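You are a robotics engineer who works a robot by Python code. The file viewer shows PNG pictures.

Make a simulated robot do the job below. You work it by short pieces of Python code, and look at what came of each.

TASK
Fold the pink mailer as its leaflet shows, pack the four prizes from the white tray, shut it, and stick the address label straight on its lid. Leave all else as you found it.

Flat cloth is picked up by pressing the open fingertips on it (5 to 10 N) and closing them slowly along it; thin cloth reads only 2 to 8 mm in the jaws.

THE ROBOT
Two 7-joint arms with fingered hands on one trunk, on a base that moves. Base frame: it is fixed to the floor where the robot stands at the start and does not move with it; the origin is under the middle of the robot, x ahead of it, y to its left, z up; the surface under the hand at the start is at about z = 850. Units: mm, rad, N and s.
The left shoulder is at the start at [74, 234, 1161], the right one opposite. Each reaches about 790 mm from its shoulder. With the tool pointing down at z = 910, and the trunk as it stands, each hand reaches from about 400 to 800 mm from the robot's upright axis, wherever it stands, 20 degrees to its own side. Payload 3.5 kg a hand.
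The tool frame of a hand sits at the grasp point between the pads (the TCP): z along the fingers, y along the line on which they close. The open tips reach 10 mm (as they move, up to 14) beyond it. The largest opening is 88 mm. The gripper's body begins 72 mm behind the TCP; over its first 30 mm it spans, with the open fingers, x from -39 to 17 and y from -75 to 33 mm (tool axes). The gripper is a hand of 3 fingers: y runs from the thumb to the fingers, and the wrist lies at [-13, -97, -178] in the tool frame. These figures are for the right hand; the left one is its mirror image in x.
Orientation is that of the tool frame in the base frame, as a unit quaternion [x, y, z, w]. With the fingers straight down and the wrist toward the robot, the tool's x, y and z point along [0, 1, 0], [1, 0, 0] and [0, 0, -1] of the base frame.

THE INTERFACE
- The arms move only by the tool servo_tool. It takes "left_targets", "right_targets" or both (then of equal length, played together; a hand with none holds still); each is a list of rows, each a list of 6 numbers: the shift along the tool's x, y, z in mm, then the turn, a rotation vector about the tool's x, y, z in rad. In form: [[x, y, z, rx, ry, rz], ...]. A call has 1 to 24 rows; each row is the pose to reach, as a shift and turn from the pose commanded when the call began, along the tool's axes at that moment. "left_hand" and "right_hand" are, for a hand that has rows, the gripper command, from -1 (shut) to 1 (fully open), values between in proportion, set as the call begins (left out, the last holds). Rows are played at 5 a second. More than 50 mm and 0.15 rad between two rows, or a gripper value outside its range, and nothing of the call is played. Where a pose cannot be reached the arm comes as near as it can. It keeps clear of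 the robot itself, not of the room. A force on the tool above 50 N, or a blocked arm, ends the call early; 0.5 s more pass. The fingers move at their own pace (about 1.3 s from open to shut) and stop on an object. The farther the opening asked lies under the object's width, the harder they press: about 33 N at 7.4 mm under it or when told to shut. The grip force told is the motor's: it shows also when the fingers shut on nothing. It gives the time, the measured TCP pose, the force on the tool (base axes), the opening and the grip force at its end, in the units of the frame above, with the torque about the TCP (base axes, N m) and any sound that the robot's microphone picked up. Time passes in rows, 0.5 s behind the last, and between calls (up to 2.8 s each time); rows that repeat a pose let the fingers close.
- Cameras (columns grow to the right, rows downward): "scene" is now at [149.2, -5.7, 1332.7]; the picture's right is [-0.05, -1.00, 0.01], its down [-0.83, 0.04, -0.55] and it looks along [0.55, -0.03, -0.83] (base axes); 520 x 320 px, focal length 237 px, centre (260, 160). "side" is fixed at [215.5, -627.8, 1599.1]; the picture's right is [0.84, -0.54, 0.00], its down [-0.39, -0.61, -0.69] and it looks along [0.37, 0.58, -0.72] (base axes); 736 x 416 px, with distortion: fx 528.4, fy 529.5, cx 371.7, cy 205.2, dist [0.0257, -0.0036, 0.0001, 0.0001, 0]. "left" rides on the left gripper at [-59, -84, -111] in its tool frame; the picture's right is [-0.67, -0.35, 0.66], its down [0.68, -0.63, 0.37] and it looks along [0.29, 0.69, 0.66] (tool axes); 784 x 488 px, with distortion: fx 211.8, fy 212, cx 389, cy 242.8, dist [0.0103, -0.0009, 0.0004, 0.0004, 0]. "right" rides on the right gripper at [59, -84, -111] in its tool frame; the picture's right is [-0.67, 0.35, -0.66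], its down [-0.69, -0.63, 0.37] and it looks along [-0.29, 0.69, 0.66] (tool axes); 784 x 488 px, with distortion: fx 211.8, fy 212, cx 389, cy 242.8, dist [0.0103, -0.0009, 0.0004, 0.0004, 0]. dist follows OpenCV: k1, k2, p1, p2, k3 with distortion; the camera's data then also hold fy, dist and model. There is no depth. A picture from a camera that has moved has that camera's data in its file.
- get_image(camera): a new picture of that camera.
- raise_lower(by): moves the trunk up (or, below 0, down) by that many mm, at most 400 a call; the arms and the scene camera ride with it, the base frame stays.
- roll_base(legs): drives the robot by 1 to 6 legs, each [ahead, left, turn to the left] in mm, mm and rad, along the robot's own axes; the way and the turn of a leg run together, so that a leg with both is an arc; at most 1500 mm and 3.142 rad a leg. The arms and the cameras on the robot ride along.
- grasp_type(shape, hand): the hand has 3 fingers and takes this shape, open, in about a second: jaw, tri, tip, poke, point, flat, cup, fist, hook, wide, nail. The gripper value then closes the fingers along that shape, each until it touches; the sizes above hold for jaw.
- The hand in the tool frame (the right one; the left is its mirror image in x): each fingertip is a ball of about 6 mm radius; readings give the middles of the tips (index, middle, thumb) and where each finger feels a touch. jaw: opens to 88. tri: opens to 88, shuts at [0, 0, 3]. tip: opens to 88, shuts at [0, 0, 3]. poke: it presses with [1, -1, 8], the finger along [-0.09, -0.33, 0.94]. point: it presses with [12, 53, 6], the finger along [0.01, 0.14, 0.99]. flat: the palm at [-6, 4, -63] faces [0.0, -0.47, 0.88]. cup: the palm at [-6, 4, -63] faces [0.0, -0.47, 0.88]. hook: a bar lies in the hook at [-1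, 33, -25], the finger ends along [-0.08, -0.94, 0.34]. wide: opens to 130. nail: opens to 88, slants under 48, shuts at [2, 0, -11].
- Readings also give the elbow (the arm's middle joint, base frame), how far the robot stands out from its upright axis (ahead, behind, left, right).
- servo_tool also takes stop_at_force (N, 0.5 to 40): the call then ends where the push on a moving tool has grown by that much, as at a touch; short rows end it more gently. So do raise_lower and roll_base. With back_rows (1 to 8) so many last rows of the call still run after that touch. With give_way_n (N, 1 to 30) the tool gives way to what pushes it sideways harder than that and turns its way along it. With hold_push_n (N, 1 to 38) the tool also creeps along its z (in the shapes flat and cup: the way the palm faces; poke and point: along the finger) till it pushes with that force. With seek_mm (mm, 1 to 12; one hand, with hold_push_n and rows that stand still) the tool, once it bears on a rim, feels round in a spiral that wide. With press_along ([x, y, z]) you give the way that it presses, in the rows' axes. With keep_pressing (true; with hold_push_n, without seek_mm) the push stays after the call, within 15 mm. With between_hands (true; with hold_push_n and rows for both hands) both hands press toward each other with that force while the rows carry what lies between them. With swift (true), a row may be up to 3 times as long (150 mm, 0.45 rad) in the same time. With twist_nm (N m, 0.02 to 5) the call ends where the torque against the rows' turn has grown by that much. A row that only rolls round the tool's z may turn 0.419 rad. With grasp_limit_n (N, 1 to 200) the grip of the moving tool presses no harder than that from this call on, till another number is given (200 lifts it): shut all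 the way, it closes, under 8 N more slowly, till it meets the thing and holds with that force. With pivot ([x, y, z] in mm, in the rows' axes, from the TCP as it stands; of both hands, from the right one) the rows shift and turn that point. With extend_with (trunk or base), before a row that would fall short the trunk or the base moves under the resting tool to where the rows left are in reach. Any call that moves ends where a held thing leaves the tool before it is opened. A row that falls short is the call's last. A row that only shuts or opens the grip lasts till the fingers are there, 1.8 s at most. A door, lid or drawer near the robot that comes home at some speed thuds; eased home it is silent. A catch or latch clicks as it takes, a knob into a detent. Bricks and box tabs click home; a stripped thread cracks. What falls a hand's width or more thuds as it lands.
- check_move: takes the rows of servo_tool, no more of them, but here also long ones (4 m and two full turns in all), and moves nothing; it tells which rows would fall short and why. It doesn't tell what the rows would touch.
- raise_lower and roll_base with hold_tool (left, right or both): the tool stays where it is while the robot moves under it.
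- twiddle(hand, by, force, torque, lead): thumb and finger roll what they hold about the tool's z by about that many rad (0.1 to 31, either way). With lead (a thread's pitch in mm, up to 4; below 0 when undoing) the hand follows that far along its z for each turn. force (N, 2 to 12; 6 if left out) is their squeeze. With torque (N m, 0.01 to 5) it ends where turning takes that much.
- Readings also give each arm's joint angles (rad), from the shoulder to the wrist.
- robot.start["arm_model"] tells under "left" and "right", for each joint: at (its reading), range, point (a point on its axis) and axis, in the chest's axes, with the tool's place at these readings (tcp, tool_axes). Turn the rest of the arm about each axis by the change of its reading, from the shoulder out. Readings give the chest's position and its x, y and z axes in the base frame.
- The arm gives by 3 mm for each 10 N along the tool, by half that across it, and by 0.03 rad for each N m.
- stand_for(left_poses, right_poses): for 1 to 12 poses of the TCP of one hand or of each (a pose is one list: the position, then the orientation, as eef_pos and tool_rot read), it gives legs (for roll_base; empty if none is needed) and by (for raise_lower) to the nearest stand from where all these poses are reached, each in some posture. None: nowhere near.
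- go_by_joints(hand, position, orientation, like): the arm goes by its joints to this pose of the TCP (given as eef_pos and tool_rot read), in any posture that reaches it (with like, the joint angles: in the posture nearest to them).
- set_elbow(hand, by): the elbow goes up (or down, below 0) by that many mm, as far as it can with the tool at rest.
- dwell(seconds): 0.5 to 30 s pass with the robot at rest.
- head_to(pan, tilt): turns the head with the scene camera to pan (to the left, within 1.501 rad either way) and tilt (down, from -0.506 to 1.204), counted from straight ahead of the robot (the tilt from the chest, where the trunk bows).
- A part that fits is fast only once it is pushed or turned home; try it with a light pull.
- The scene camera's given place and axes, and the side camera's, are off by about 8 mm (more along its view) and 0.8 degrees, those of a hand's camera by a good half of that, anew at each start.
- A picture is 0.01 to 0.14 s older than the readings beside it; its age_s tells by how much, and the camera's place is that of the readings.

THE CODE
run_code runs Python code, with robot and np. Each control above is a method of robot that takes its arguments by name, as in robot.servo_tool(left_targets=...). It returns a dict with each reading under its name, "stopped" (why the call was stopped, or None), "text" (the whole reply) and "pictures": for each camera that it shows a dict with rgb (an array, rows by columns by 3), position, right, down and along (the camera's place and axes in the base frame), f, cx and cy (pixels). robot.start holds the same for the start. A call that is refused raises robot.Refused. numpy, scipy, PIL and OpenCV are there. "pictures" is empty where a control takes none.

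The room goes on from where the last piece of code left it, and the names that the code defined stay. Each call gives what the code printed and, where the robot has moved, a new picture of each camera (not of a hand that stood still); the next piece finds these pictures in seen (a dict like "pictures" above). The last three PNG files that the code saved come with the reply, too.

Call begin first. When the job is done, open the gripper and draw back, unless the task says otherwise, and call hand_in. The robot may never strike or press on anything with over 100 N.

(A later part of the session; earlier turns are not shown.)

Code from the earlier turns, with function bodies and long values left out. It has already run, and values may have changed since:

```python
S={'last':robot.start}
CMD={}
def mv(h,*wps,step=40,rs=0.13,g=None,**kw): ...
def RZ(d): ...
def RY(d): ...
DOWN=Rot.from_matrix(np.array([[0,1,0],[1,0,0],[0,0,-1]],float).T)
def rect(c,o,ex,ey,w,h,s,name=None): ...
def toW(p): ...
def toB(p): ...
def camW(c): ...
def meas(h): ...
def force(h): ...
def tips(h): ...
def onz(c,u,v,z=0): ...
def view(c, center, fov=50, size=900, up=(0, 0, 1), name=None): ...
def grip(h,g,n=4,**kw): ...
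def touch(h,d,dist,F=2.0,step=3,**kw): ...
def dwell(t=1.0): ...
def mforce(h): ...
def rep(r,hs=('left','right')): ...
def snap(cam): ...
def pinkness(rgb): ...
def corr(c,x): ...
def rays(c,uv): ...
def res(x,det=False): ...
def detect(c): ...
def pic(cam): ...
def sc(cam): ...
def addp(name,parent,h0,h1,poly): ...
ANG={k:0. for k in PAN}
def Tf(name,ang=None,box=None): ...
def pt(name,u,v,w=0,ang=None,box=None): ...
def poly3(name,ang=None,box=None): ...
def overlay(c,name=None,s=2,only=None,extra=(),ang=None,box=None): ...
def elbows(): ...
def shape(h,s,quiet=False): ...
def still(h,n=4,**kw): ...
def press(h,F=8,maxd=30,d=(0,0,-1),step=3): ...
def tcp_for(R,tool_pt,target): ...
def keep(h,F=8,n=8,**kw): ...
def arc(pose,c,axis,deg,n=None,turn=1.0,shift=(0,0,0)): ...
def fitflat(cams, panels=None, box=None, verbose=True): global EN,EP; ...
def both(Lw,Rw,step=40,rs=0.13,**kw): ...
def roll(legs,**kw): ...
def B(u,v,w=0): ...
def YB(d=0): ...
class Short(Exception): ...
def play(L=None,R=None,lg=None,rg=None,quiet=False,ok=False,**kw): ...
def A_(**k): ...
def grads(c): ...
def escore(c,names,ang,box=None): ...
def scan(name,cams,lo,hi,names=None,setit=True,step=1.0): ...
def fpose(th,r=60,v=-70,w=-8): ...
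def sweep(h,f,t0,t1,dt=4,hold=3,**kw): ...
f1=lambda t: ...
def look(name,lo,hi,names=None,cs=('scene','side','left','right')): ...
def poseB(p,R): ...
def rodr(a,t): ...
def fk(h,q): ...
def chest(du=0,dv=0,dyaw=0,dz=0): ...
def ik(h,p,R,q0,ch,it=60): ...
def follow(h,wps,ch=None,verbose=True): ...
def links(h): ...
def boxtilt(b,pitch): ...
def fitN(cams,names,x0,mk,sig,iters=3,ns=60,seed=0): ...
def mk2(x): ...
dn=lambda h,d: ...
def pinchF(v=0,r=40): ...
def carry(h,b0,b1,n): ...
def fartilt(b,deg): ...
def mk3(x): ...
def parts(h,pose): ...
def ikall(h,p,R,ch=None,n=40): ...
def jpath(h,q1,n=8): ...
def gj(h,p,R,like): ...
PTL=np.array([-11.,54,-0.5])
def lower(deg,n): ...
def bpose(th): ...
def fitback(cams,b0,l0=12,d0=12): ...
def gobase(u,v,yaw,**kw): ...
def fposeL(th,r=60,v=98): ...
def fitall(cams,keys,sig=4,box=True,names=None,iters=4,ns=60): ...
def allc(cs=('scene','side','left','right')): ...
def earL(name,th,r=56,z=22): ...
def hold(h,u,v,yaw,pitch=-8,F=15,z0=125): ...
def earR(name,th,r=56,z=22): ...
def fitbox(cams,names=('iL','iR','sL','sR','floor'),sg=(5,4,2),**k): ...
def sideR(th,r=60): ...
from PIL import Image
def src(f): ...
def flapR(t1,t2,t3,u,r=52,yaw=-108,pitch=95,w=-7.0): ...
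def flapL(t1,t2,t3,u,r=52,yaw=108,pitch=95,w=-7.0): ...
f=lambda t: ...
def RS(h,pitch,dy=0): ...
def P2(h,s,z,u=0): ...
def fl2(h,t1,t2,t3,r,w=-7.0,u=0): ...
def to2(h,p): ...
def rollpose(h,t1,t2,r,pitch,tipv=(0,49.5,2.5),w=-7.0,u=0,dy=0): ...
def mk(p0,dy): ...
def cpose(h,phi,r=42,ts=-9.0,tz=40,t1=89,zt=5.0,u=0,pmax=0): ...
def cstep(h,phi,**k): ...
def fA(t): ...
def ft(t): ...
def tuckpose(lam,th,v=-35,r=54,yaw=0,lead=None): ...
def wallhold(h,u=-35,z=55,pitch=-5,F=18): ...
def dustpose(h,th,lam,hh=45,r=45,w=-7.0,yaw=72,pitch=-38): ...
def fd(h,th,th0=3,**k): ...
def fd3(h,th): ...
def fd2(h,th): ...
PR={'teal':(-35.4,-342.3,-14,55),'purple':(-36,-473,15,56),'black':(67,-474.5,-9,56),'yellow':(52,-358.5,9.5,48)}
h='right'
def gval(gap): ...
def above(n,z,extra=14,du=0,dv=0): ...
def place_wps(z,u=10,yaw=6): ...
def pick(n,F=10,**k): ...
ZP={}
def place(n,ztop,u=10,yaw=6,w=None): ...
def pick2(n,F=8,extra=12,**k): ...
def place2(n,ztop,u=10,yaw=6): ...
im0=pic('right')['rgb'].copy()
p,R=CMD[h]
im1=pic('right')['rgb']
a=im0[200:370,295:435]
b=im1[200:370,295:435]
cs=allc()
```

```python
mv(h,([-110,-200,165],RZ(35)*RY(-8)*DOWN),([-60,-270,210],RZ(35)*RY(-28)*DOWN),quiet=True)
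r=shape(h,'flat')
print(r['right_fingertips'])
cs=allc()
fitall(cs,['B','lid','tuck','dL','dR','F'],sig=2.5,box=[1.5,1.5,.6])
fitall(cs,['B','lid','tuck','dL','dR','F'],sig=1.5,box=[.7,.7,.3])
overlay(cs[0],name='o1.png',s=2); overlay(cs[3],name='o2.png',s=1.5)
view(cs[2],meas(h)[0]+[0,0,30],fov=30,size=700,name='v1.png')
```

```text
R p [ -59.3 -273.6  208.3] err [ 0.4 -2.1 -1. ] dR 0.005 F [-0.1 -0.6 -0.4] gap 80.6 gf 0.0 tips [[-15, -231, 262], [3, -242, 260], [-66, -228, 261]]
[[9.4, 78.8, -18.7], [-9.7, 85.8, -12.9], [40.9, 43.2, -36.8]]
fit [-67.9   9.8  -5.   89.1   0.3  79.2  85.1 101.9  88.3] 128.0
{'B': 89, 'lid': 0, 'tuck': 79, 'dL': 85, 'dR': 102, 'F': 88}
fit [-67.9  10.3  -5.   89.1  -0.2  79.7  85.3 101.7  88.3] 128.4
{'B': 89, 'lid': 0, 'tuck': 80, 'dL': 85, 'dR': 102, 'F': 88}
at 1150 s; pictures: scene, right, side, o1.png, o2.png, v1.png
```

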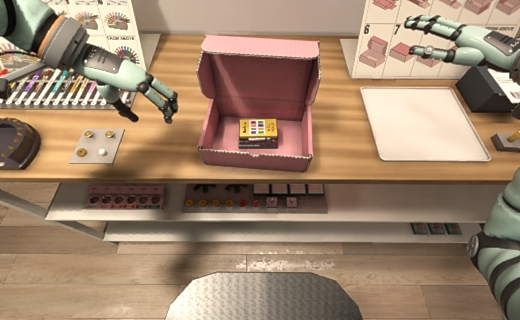

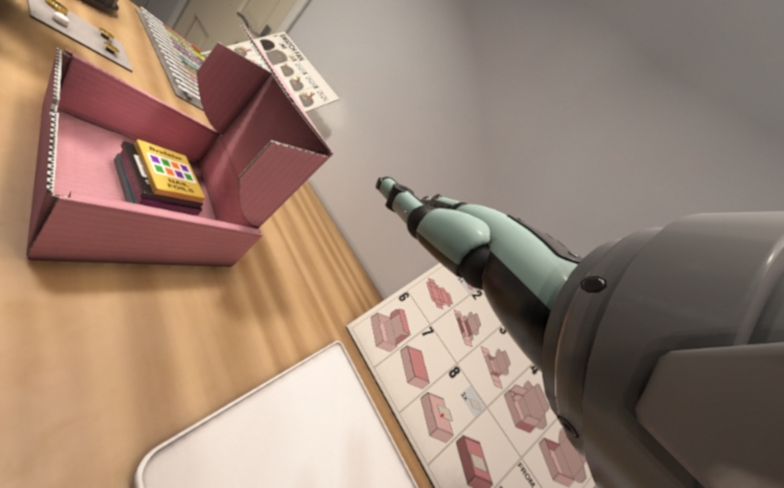

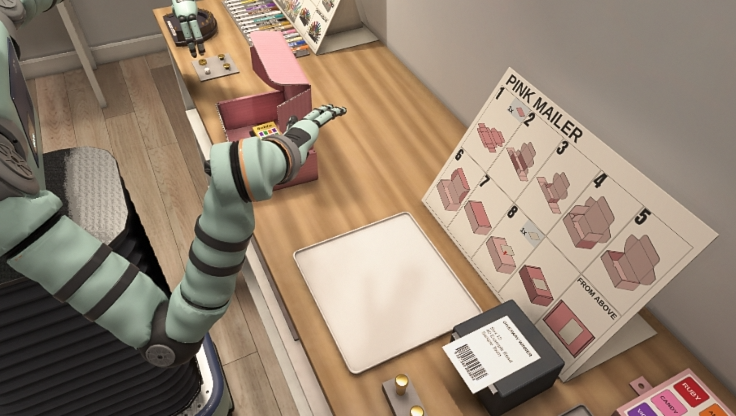

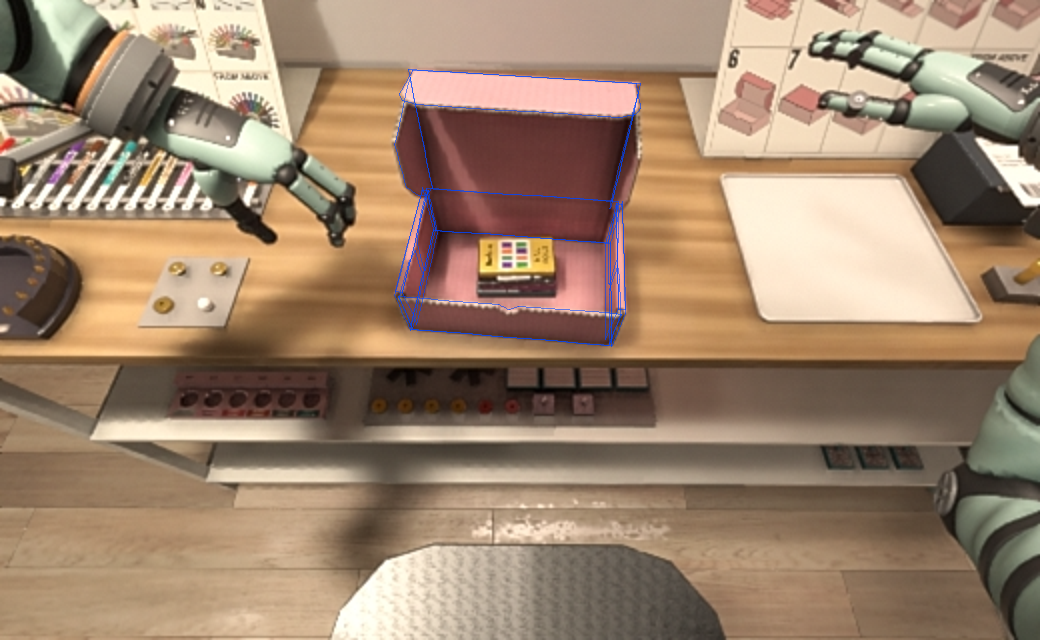

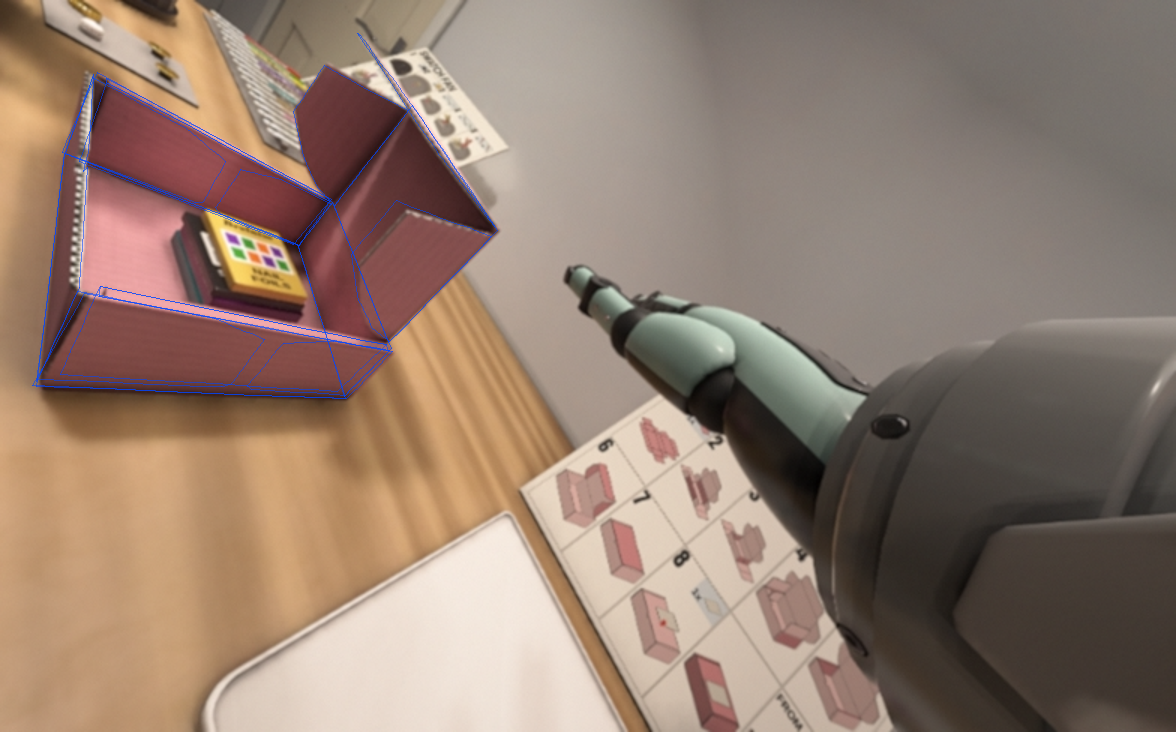

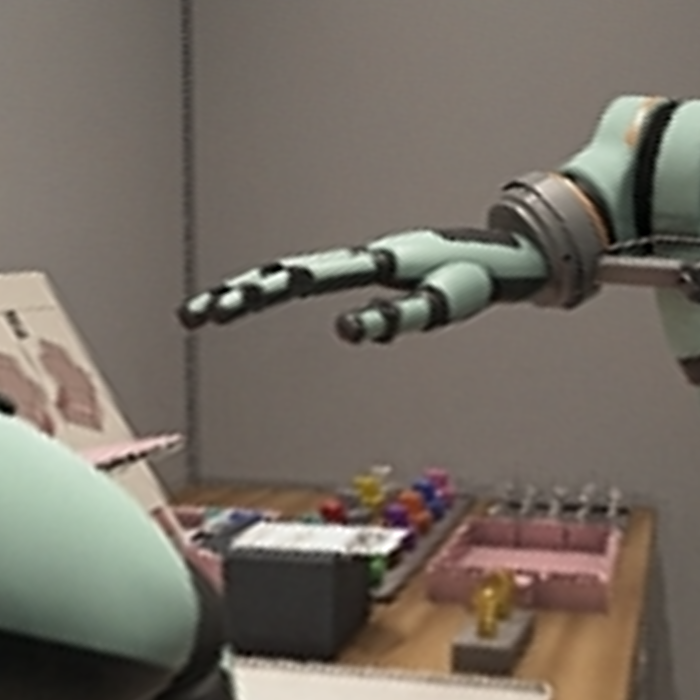

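```python
scan('dR',[cs[3],cs[1]],70,110); scan('dL',[cs[3],cs[0]],70,110)
FLM=np.array([-9.7,85.8,-12.9])
def LP(lam,a,n,v=0,Bang=None):   # lam: lid angle from the vertical; point in lid coordinates
    Bang=ANG['B'] if Bang is None else Bang
    return pt('lid',146.5+a,v,-n,A_(B=Bang,lid=lam+90-Bang))
def flatpose(lam,v=-15,yaw=5,up=0):
    pitch=np.interp(lam,[0,40,70],[-10,-22,-25]); sg=np.radians(46+pitch)
    d=np.array([np.cos(sg),-np.sin(sg)])*22+np.array([np.sin(sg),np.cos(sg)])*8
    l=np.radians(lam); a=143.5+d@[-np.sin(l),np.cos(l)]; n=max(6.75,d@[np.cos(l),np.sin(l)])
    R=YB(yaw)*RY(pitch)*DOWN
    return tcp_for(R,FLM,LP(lam,a,n,v)+[0,0,up]),R
def cgrip(lam,th,L,rt=36,v=0,yaw=0,gapn=0):
    t=np.radians(th); T=np.array([143.5+rt*np.cos(t)+6.75*np.sin(t),-rt*np.sin(t)+6.75*np.cos(t)])
    dn_=6.75+gapn-T[1]; F_=np.array([T[0]-np.sqrt(L*L-dn_*dn_),6.75+gapn]); rel=np.degrees(np.arcsin(dn_/L)); c=(T+F_)/2
    R=YB(yaw)*RY(-(rel+90-lam))*DOWN
    return tcp_for(R,[0,0,3],LP(lam,c[0],c[1],v)),R
Rb=YB(-88)*RY(-5)*DOWN
def block(du=0,z=62,v=20): return tcp_for(Rb,PTL,B(74+z*np.cos(np.radians(ANG['B']))+6.75+du,v,z)),Rb
ch=chest(du=-40)
follow('right',[flatpose(0,up=30),flatpose(0),flatpose(35),flatpose(70),cgrip(45,80,90),cgrip(55,103,80),cgrip(70,103,80)],ch)
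follow('left',[block(25,150,150),block(20,130),block()],ch)
for w in (cgrip(45,80,90),cgrip(55,103,80),cgrip(70,103,80)): print(w[0].round(),parts('right',w))
```

```text
dR [(85.0, 79.6), (87.0, 76.0), (96.0, 68.9)]
dL [(86.0, 92.6), (70.0, 67.9), (107.0, 67.5)]
  r err 0 q [1.19, 0.15, -0.47, 1.82, 1.23, -2.64, 1.89] elbow [-247. -207.  167.] wrist [-181.  -16.  371.]
  r err 0 q [1.13, 0.18, -0.53, 1.83, 1.12, -2.51, 1.82] elbow [-255. -219.  152.] wrist [-180.  -16.  341.]
  r err 0 q [0.93, 0.17, -0.77, 2.15, 0.9, -2.61, 2.0] elbow [-295. -231.   97.] wrist [-282.   -9.  279.]
  r err 0 q [0.83, 0.27, -1.1, 2.22, 0.64, -2.5, 2.16] elbow [-320. -265.   74.] wrist [-341.   -5.  194.]
  r err 0 q [1.16, 0.37, -1.48, 1.88, 0.0, -2.37, 2.46] elbow [-257. -266.  151.] wrist [-287.   17.  109.]
  r err 0 q [1.12, 0.36, -1.47, 1.88, 0.03, -2.36, 2.46] elbow [-263. -266.  140.] wrist [-294.   17.  102.]
  r err 0 q [1.06, 0.35, -1.36, 1.96, 0.22, -2.33, 2.37] elbow [-273. -268.  127.] wrist [-302.   18.  129.]
  l err 8 q [1.6, 0.54, -0.81, 0.19, 2.52, -2.02, -0.94] elbow [-211.  275.  313.] wrist [ 74. 314. 314.]
  l err 0 q [1.53, 0.46, -0.88, 0.54, 2.42, -1.73, -0.78] elbow [-210.  256.  283.] wrist [ 68. 186. 293.]
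  l err 0 q [1.36, 0.51, -0.9, 0.75, 2.33, -1.56, -0.81] elbow [-222.  287.  236.] wrist [ 47. 187. 225.]
[-87.  12. 147.] {'cam': array([-213.,   82.,  101.]), 'flange': array([-232.,   15.,  134.]), 'wrist': array([-287.,   16.,  109.]), 'knuckle': array([-145.,   17.,  200.])}
[-93.  12. 125.] {'cam': array([-222.,   83.,   89.]), 'flange': array([-238.,   15.,  122.]), 'wrist': array([-295.,   17.,  102.]), 'knuckle': array([-146.,   17.,  182.])}
[-102.   13.   98.] {'cam': array([-235.,   84.,   99.]), 'flange': array([-243.,   15.,  133.]), 'wrist': array([-303.,   18.,  129.]), 'knuckle': array([-138.,   16.,  168.])}
at 1150 s; pictures: none, as the robot has not moved
```

```python
ANG.update(dR=86,dL=86)
gobase(-585,0,0,hold_tool='both')
p,R=flatpose(0,yaw=14,up=45)
mv(h,(p+[-30,-170,10],YB(25)*RY(-18)*DOWN),(p,R),quiet=True)
mv(h,flatpose(0,yaw=14,up=8),step=8,quiet=True)
sweep(h,lambda t:flatpose(t,yaw=14),0,42,dt=2.5)
cs=allc()
ANG.update(lid=42)
fitall(cs,['B','lid','tuck','dL','dR'],sig=[1.5,4,2,2,2],box=[1.5,1,.5])
overlay(cs[0],name='o1.png',s=2); overlay(cs[2],name='o2.png',s=1.5); overlay(cs[1],name='o3.png',s=2)
```

```text
base [-586.4   -3.6] -0.0 None
R p [-143.2   -8.6  134.9] err [-1.4 -1.6  0.7] dR 0.008 F [-0.2  0.7  2.6] gap 80.6 gf 0.0 tips [[-80, 12, 183], [-66, -5, 183], [-120, 29, 189]]
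  | right_touch: [[9.0, 71.8, -23.6], -, -]
fit [-69.2  10.7  -5.   89.   42.5  78.7  86.2  89.2] 92.6
{'B': 89, 'lid': 42, 'tuck': 79, 'dL': 86, 'dR': 89}
at 1160 s; pictures: scene, right, side, o1.png, o2.png, o3.png
```

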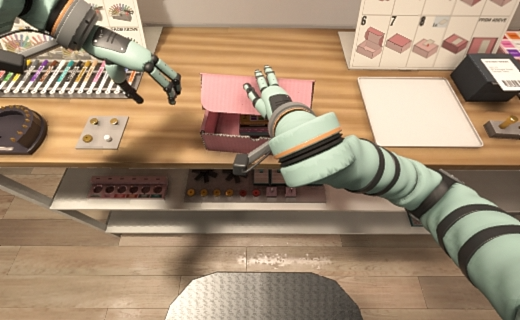

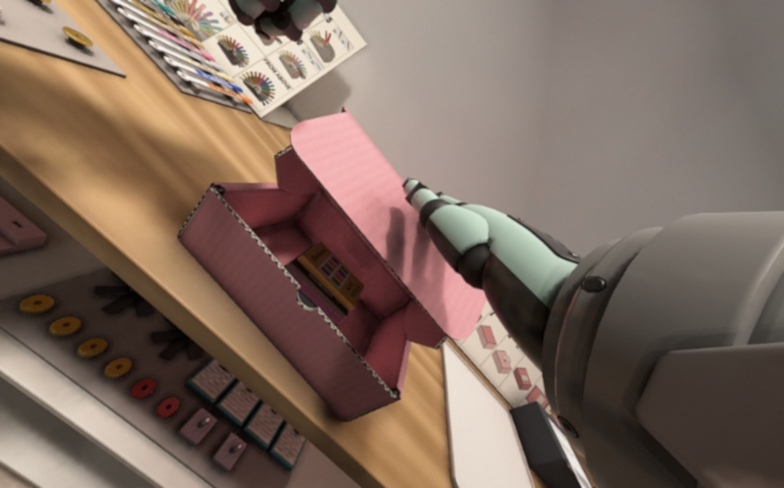

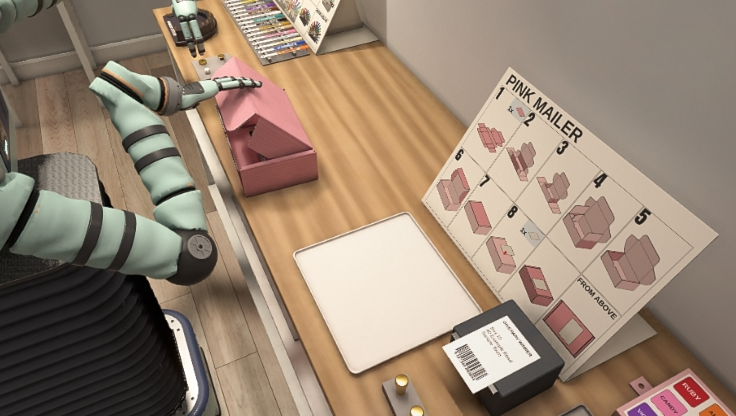

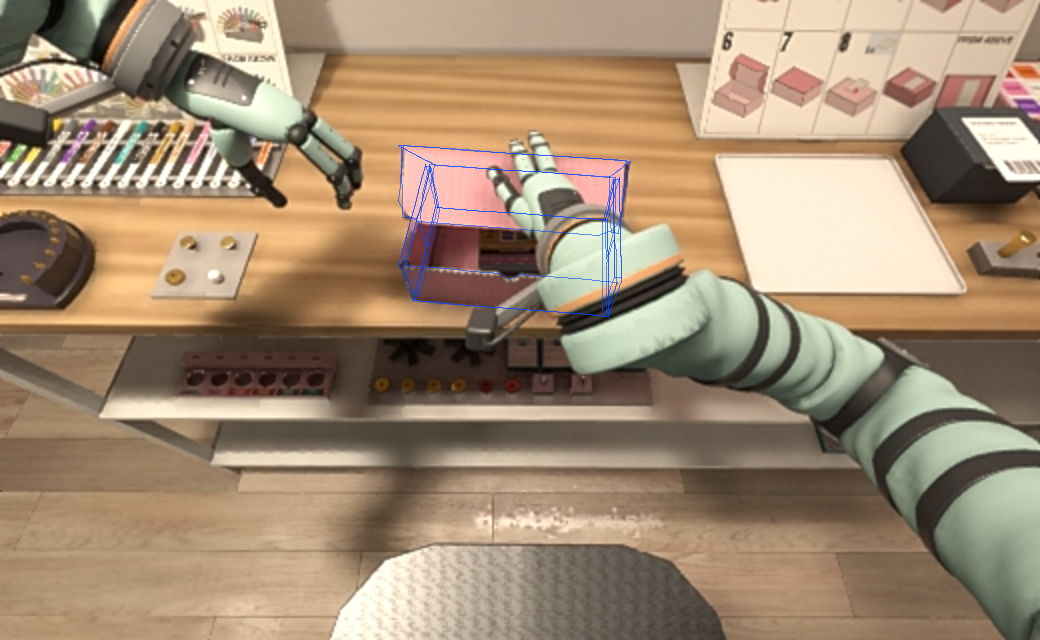

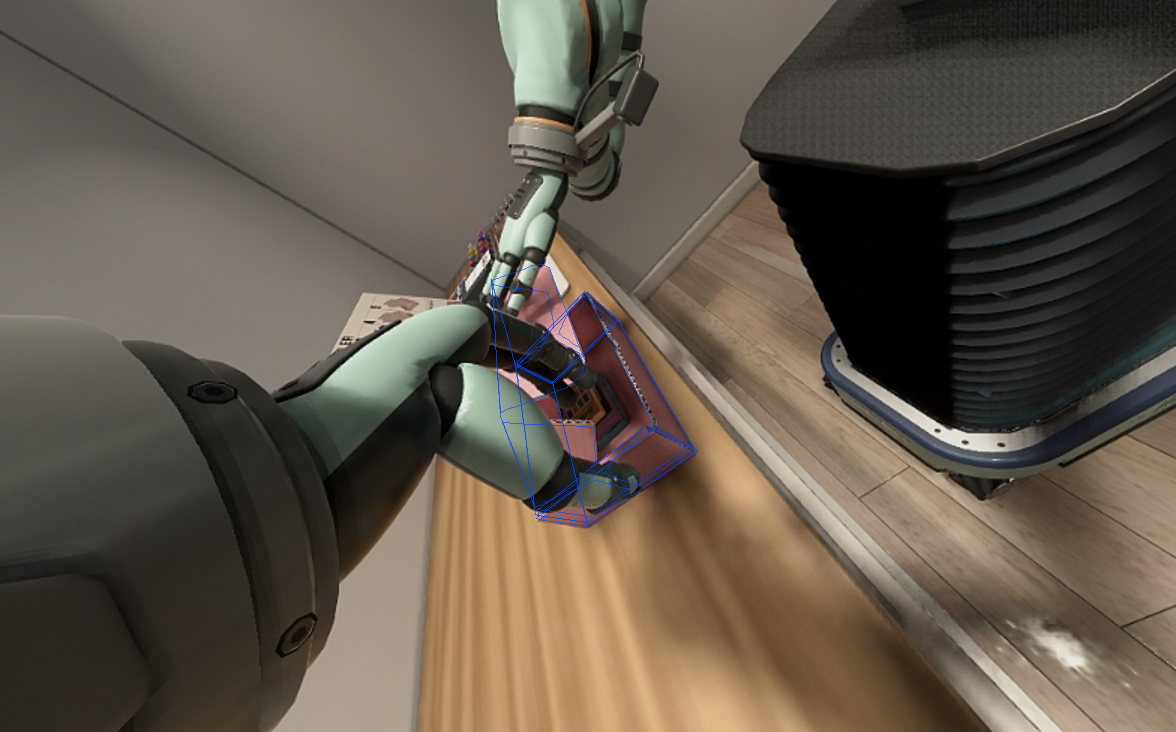

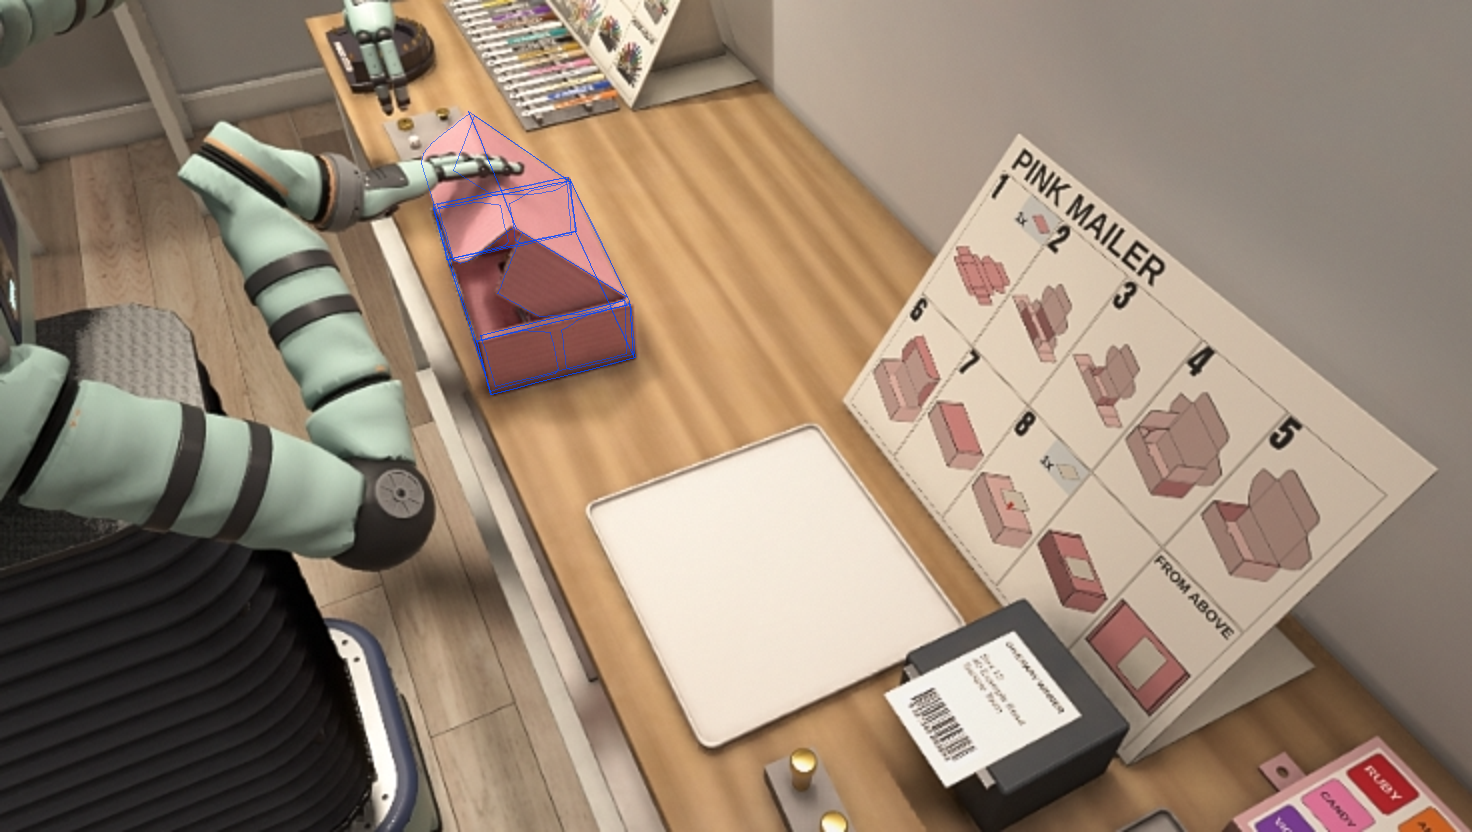

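```python
r=sweep(h,lambda t:flatpose(t,yaw=14),44,69,dt=2,stop_at_force=3.5)
print(r['stopped'])
cs=allc()
ANG.update(lid=69)
fitall(cs,['B','lid','tuck'],sig=[1.5,4,2],box=[1.5,1,.5],names=['floor','F','lid','tuck','sL','sR'])
view(cs[1],B(0,0,80),fov=22,size=800,name='v1.png'); view(cs[2],B(0,60,80),fov=65,size=800,name='v2.png'); view(cs[3],B(-40,0,70),fov=85,size=800,name='v3.png')
```

```text
R p [-178.9   -4.5   76.1] err [-0.2 -1.5 -0.5] dR 0.003 F [-0.3 -0.   1.5] gap 80.6 gf 0.0 tips [[-117, 15, 130], [-104, -2, 128], [-158, 33, 132]]
  | right_touch: [[10.3, 77.3, -18.9], -, -]
None
fit [-69.5  10.9  -5.3  89.6  68.3  78.5] 104.4
{'B': 90, 'lid': 68, 'tuck': 79}
at 1165 s; pictures: scene, right, side, v1.png, v2.png, v3.png
```

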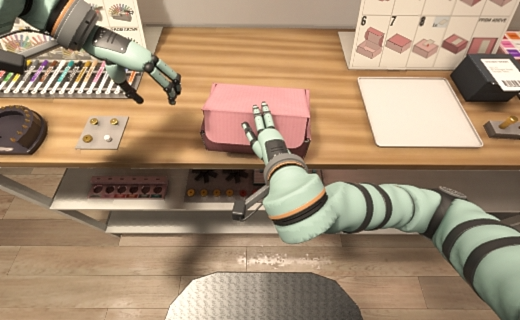

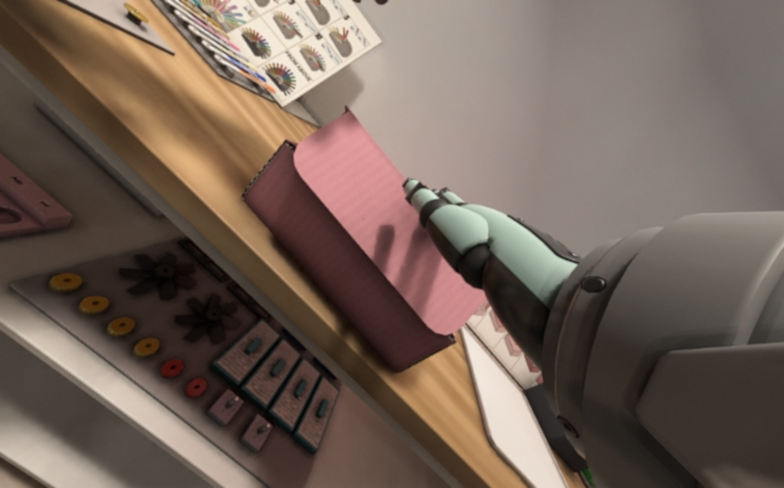

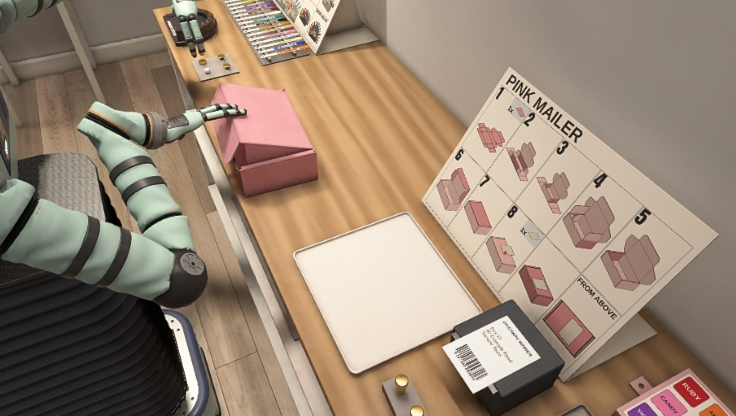

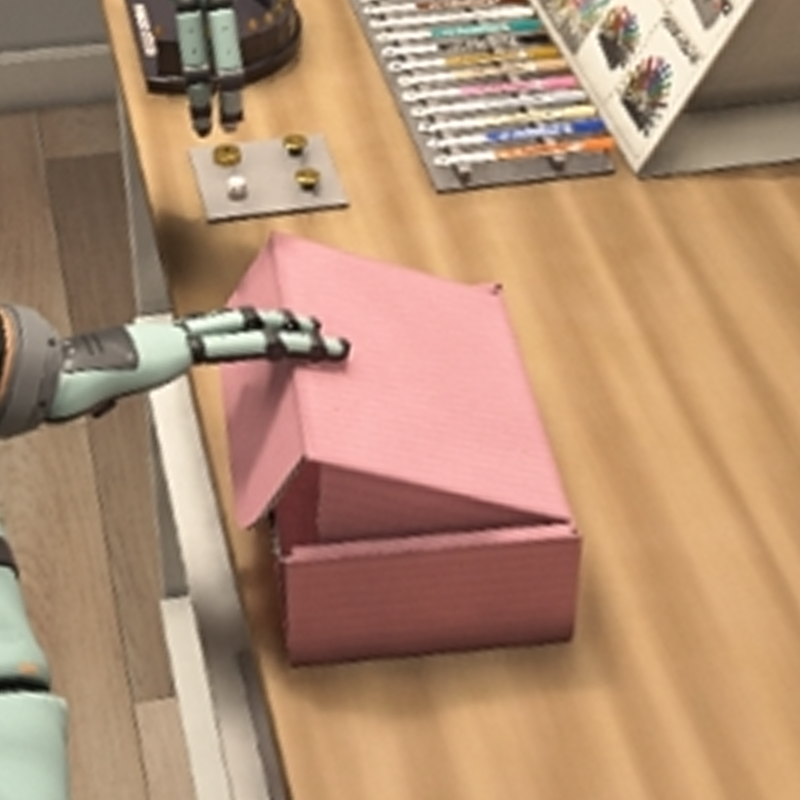

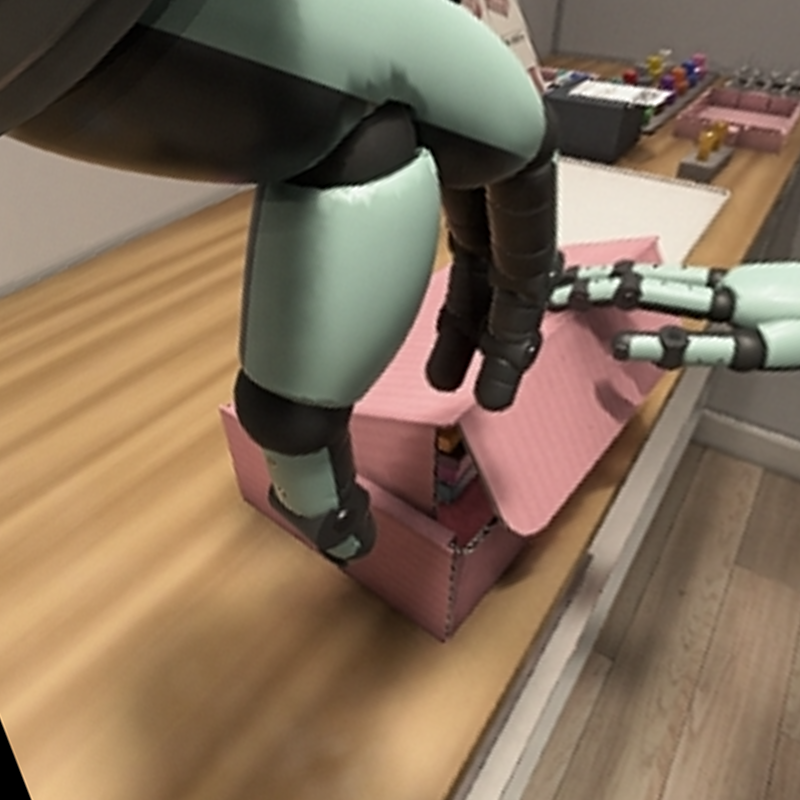

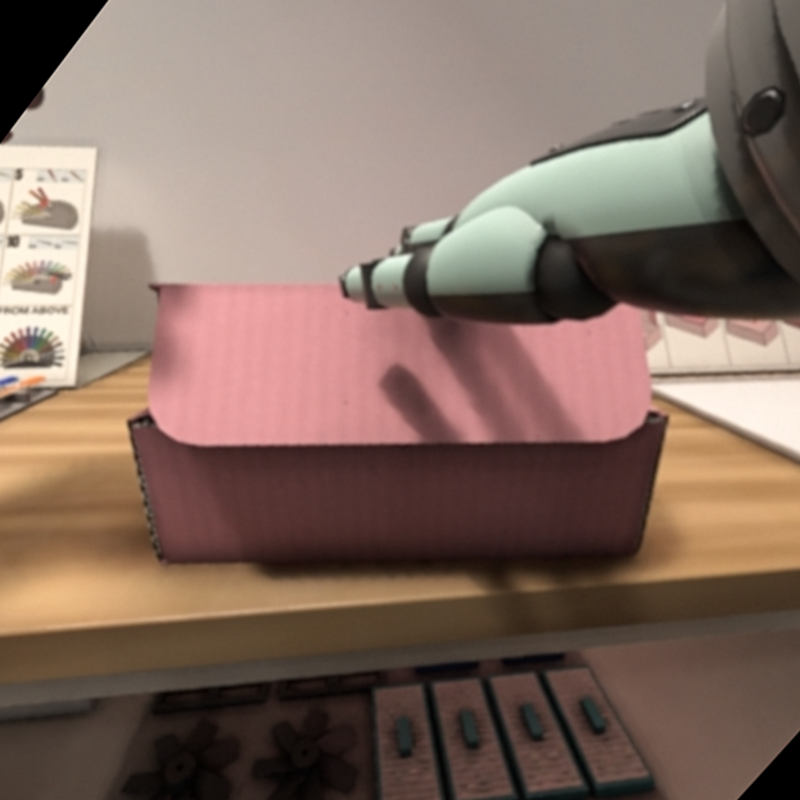

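```python
shape('left','point',quiet=True)
mv('left',block(-20,200,130),block(15,150,40),block(15,62,25),step=30,quiet=True)
r=mv('left',block(0.5,62,25),step=4)
sweep(h,lambda t:flatpose(t,yaw=14),66,34,dt=5,hold=0,quiet=True)
p,R=CMD[h]; mv(h,(p+[-25,0,70],YB(12)*RY(-45)*DOWN),quiet=True)
shape(h,'jaw',quiet=True)
cs=allc()
ANG.update(lid=44)
fitall(cs,['B','lid','tuck'],sig=[1.5,5,2],box=[1.5,1,.5],names=['floor','F','lid','tuck','sL','sR','dR','dL'])
fitall(cs,['B','lid','tuck','F'],sig=[1.,2,2,1.5],box=[.7,.7,.3],names=['floor','F','lid','tuck','sL','sR','dR','dL'])
overlay(cs[1],name='o1.png',s=2); overlay(cs[2],name='o2.png',s=1.5); overlay(cs[3],name='o3.png',s=1.5)
```

```text
L p [28.1 80.5 57.1] err [ 0.2 -0.8  0.3] dR 0.003 F [2.  0.2 2.1] gap 80.6 gf 0.0 tips [[14, 28, 61], [36, 90, 104], [13, 58, 83]]
  | left_touch: [-, -, [-19.4, 7.1, -17.8]] | right_touch: [[10.6, 77.4, -19.0], -, -]
fit [-70.5  10.8  -4.1  90.5  16.4  77.6] 60.7
{'B': 90, 'lid': 16, 'tuck': 78}
fit [-70.5  10.9  -4.2  90.5  16.3  77.   89.2] 61.1
{'B': 91, 'lid': 16, 'tuck': 77, 'F': 89}
at 1176 s; pictures: scene, right, left, side, o1.png, o2.png, o3.png
```

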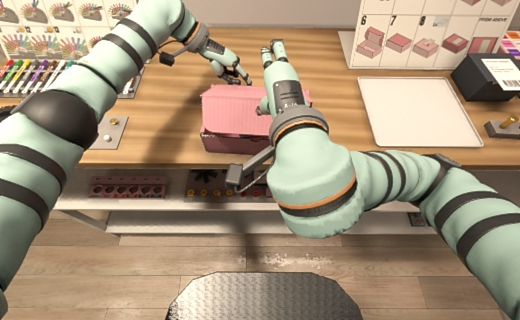

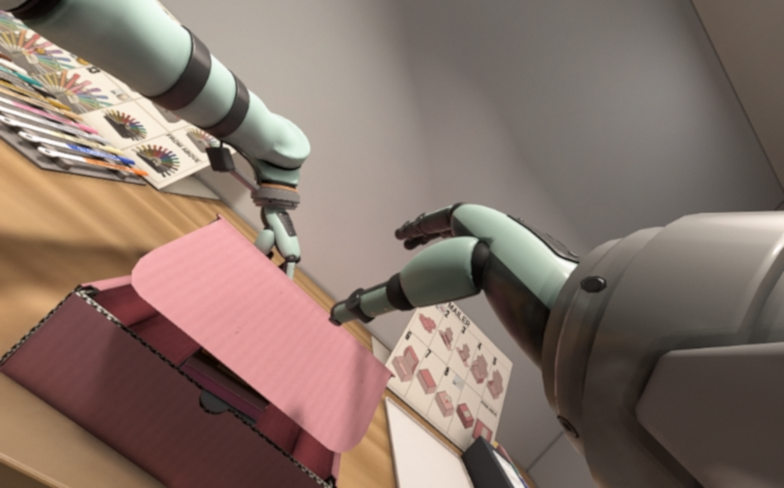

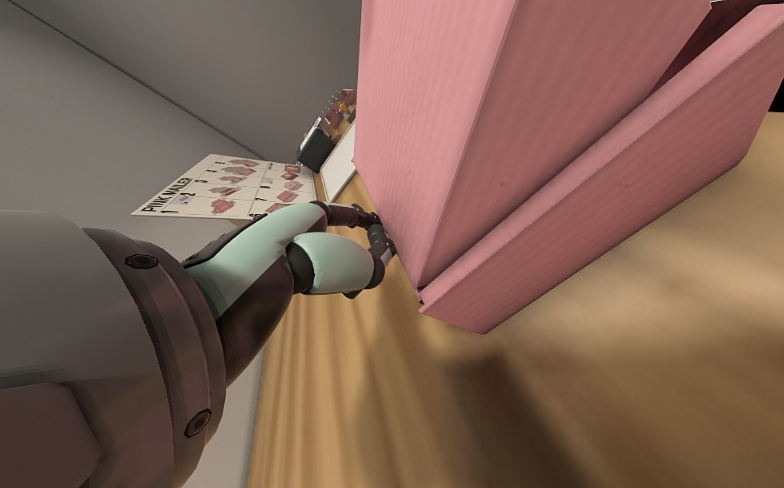

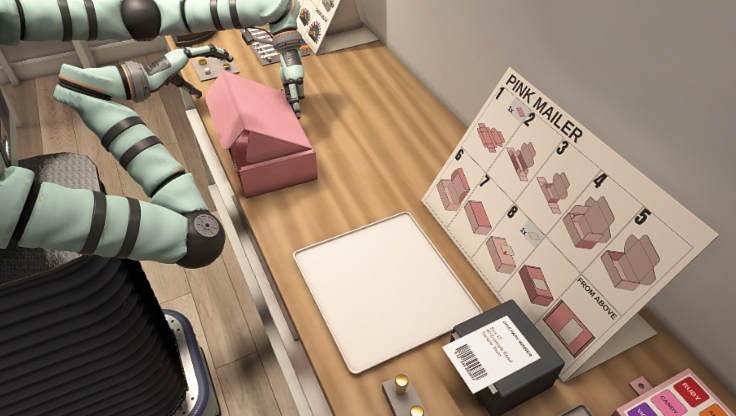

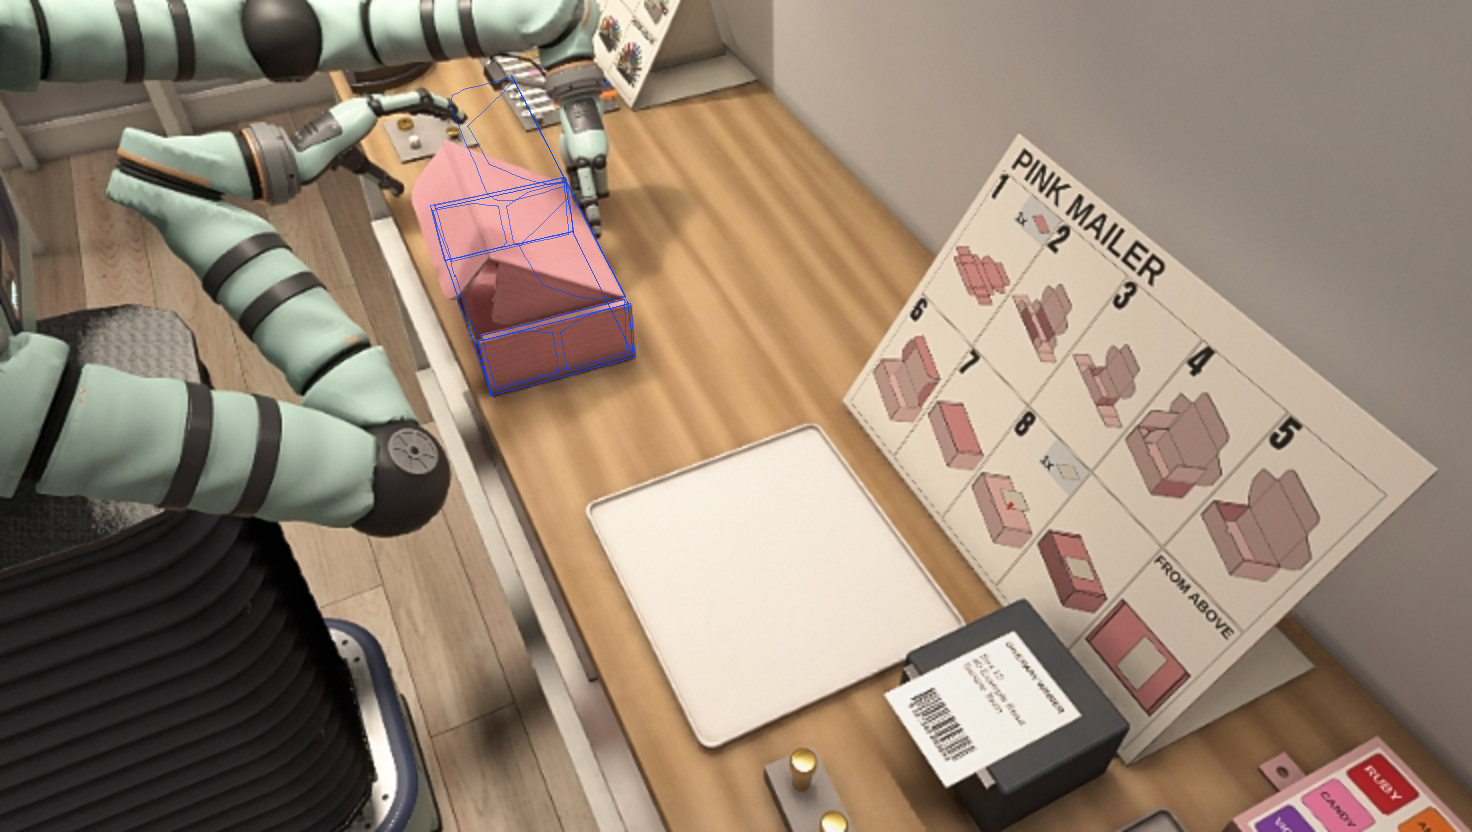

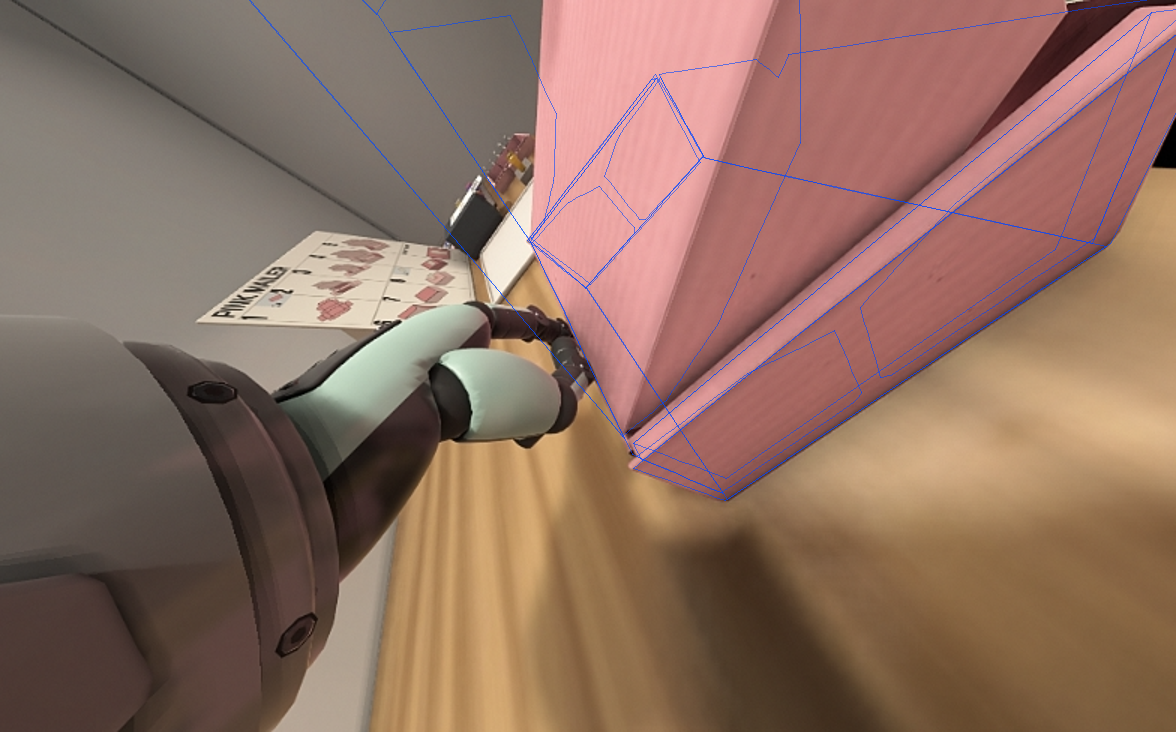

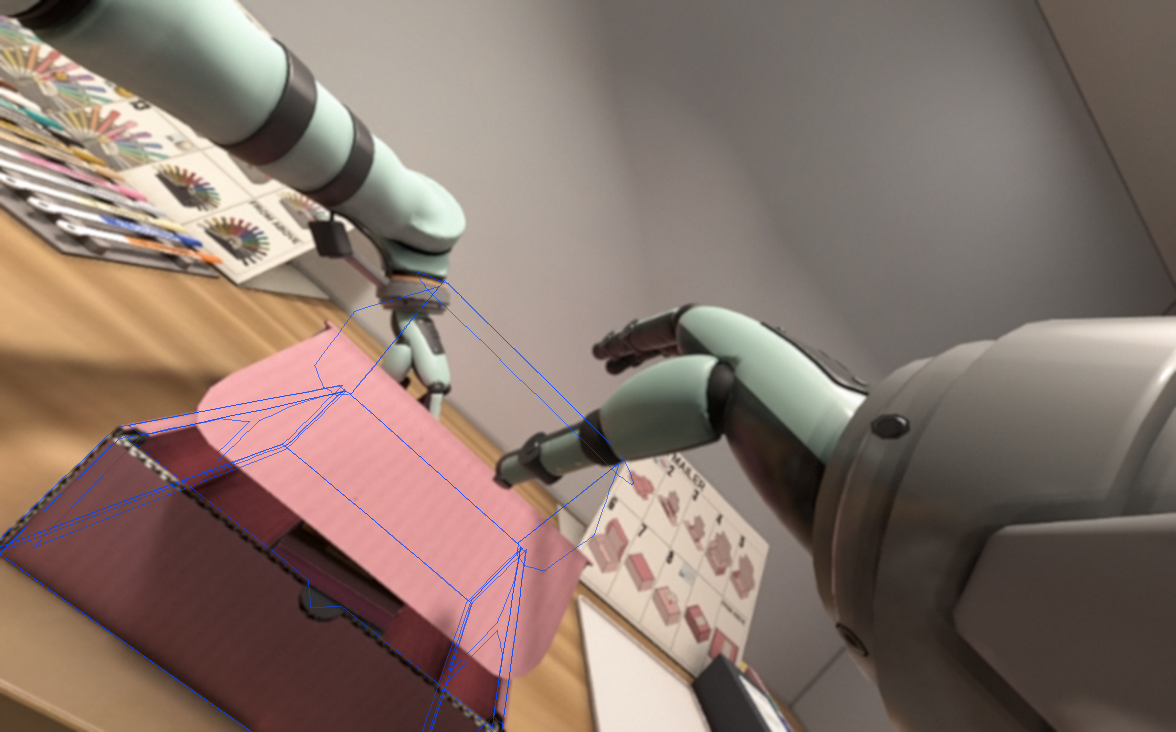

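```python
Rb=YB(-98)*RY(-8)*DOWN
r=mv('left',*[block(1.0,62,20)]*3,step=3,rs=.05)
cs=allc()
scan('lid',cs,30,70,names=['lid','tuck'])
fitall(cs,['B','lid','tuck','F'],sig=[1.,2,2,1.5],box=[.7,.7,.3],names=['floor','F','lid','tuck','sL','sR'])
overlay(cs[1],name='o1.png',s=2); overlay(cs[3],name='o3.png',s=1.5,only=['lid','tuck','F'])
```

```text
L p [34.3 75.2 54.3] err [0.3 0.5 0.3] dR 0.006 F [ 0.  -0.1  0.1] gap 80.6 gf 0.2 tips [[13, 26, 62], [45, 86, 101], [17, 56, 80]]
lid [(54.0, 110.0), (50.0, 55.6), (42.0, 37.0)]
fit [-70.5  12.   -4.   89.3  55.9  77.9  89.5] 84.6
{'B': 89, 'lid': 56, 'tuck': 78, 'F': 90}
at 1178 s; pictures: scene, left, side, o1.png, o3.png
```

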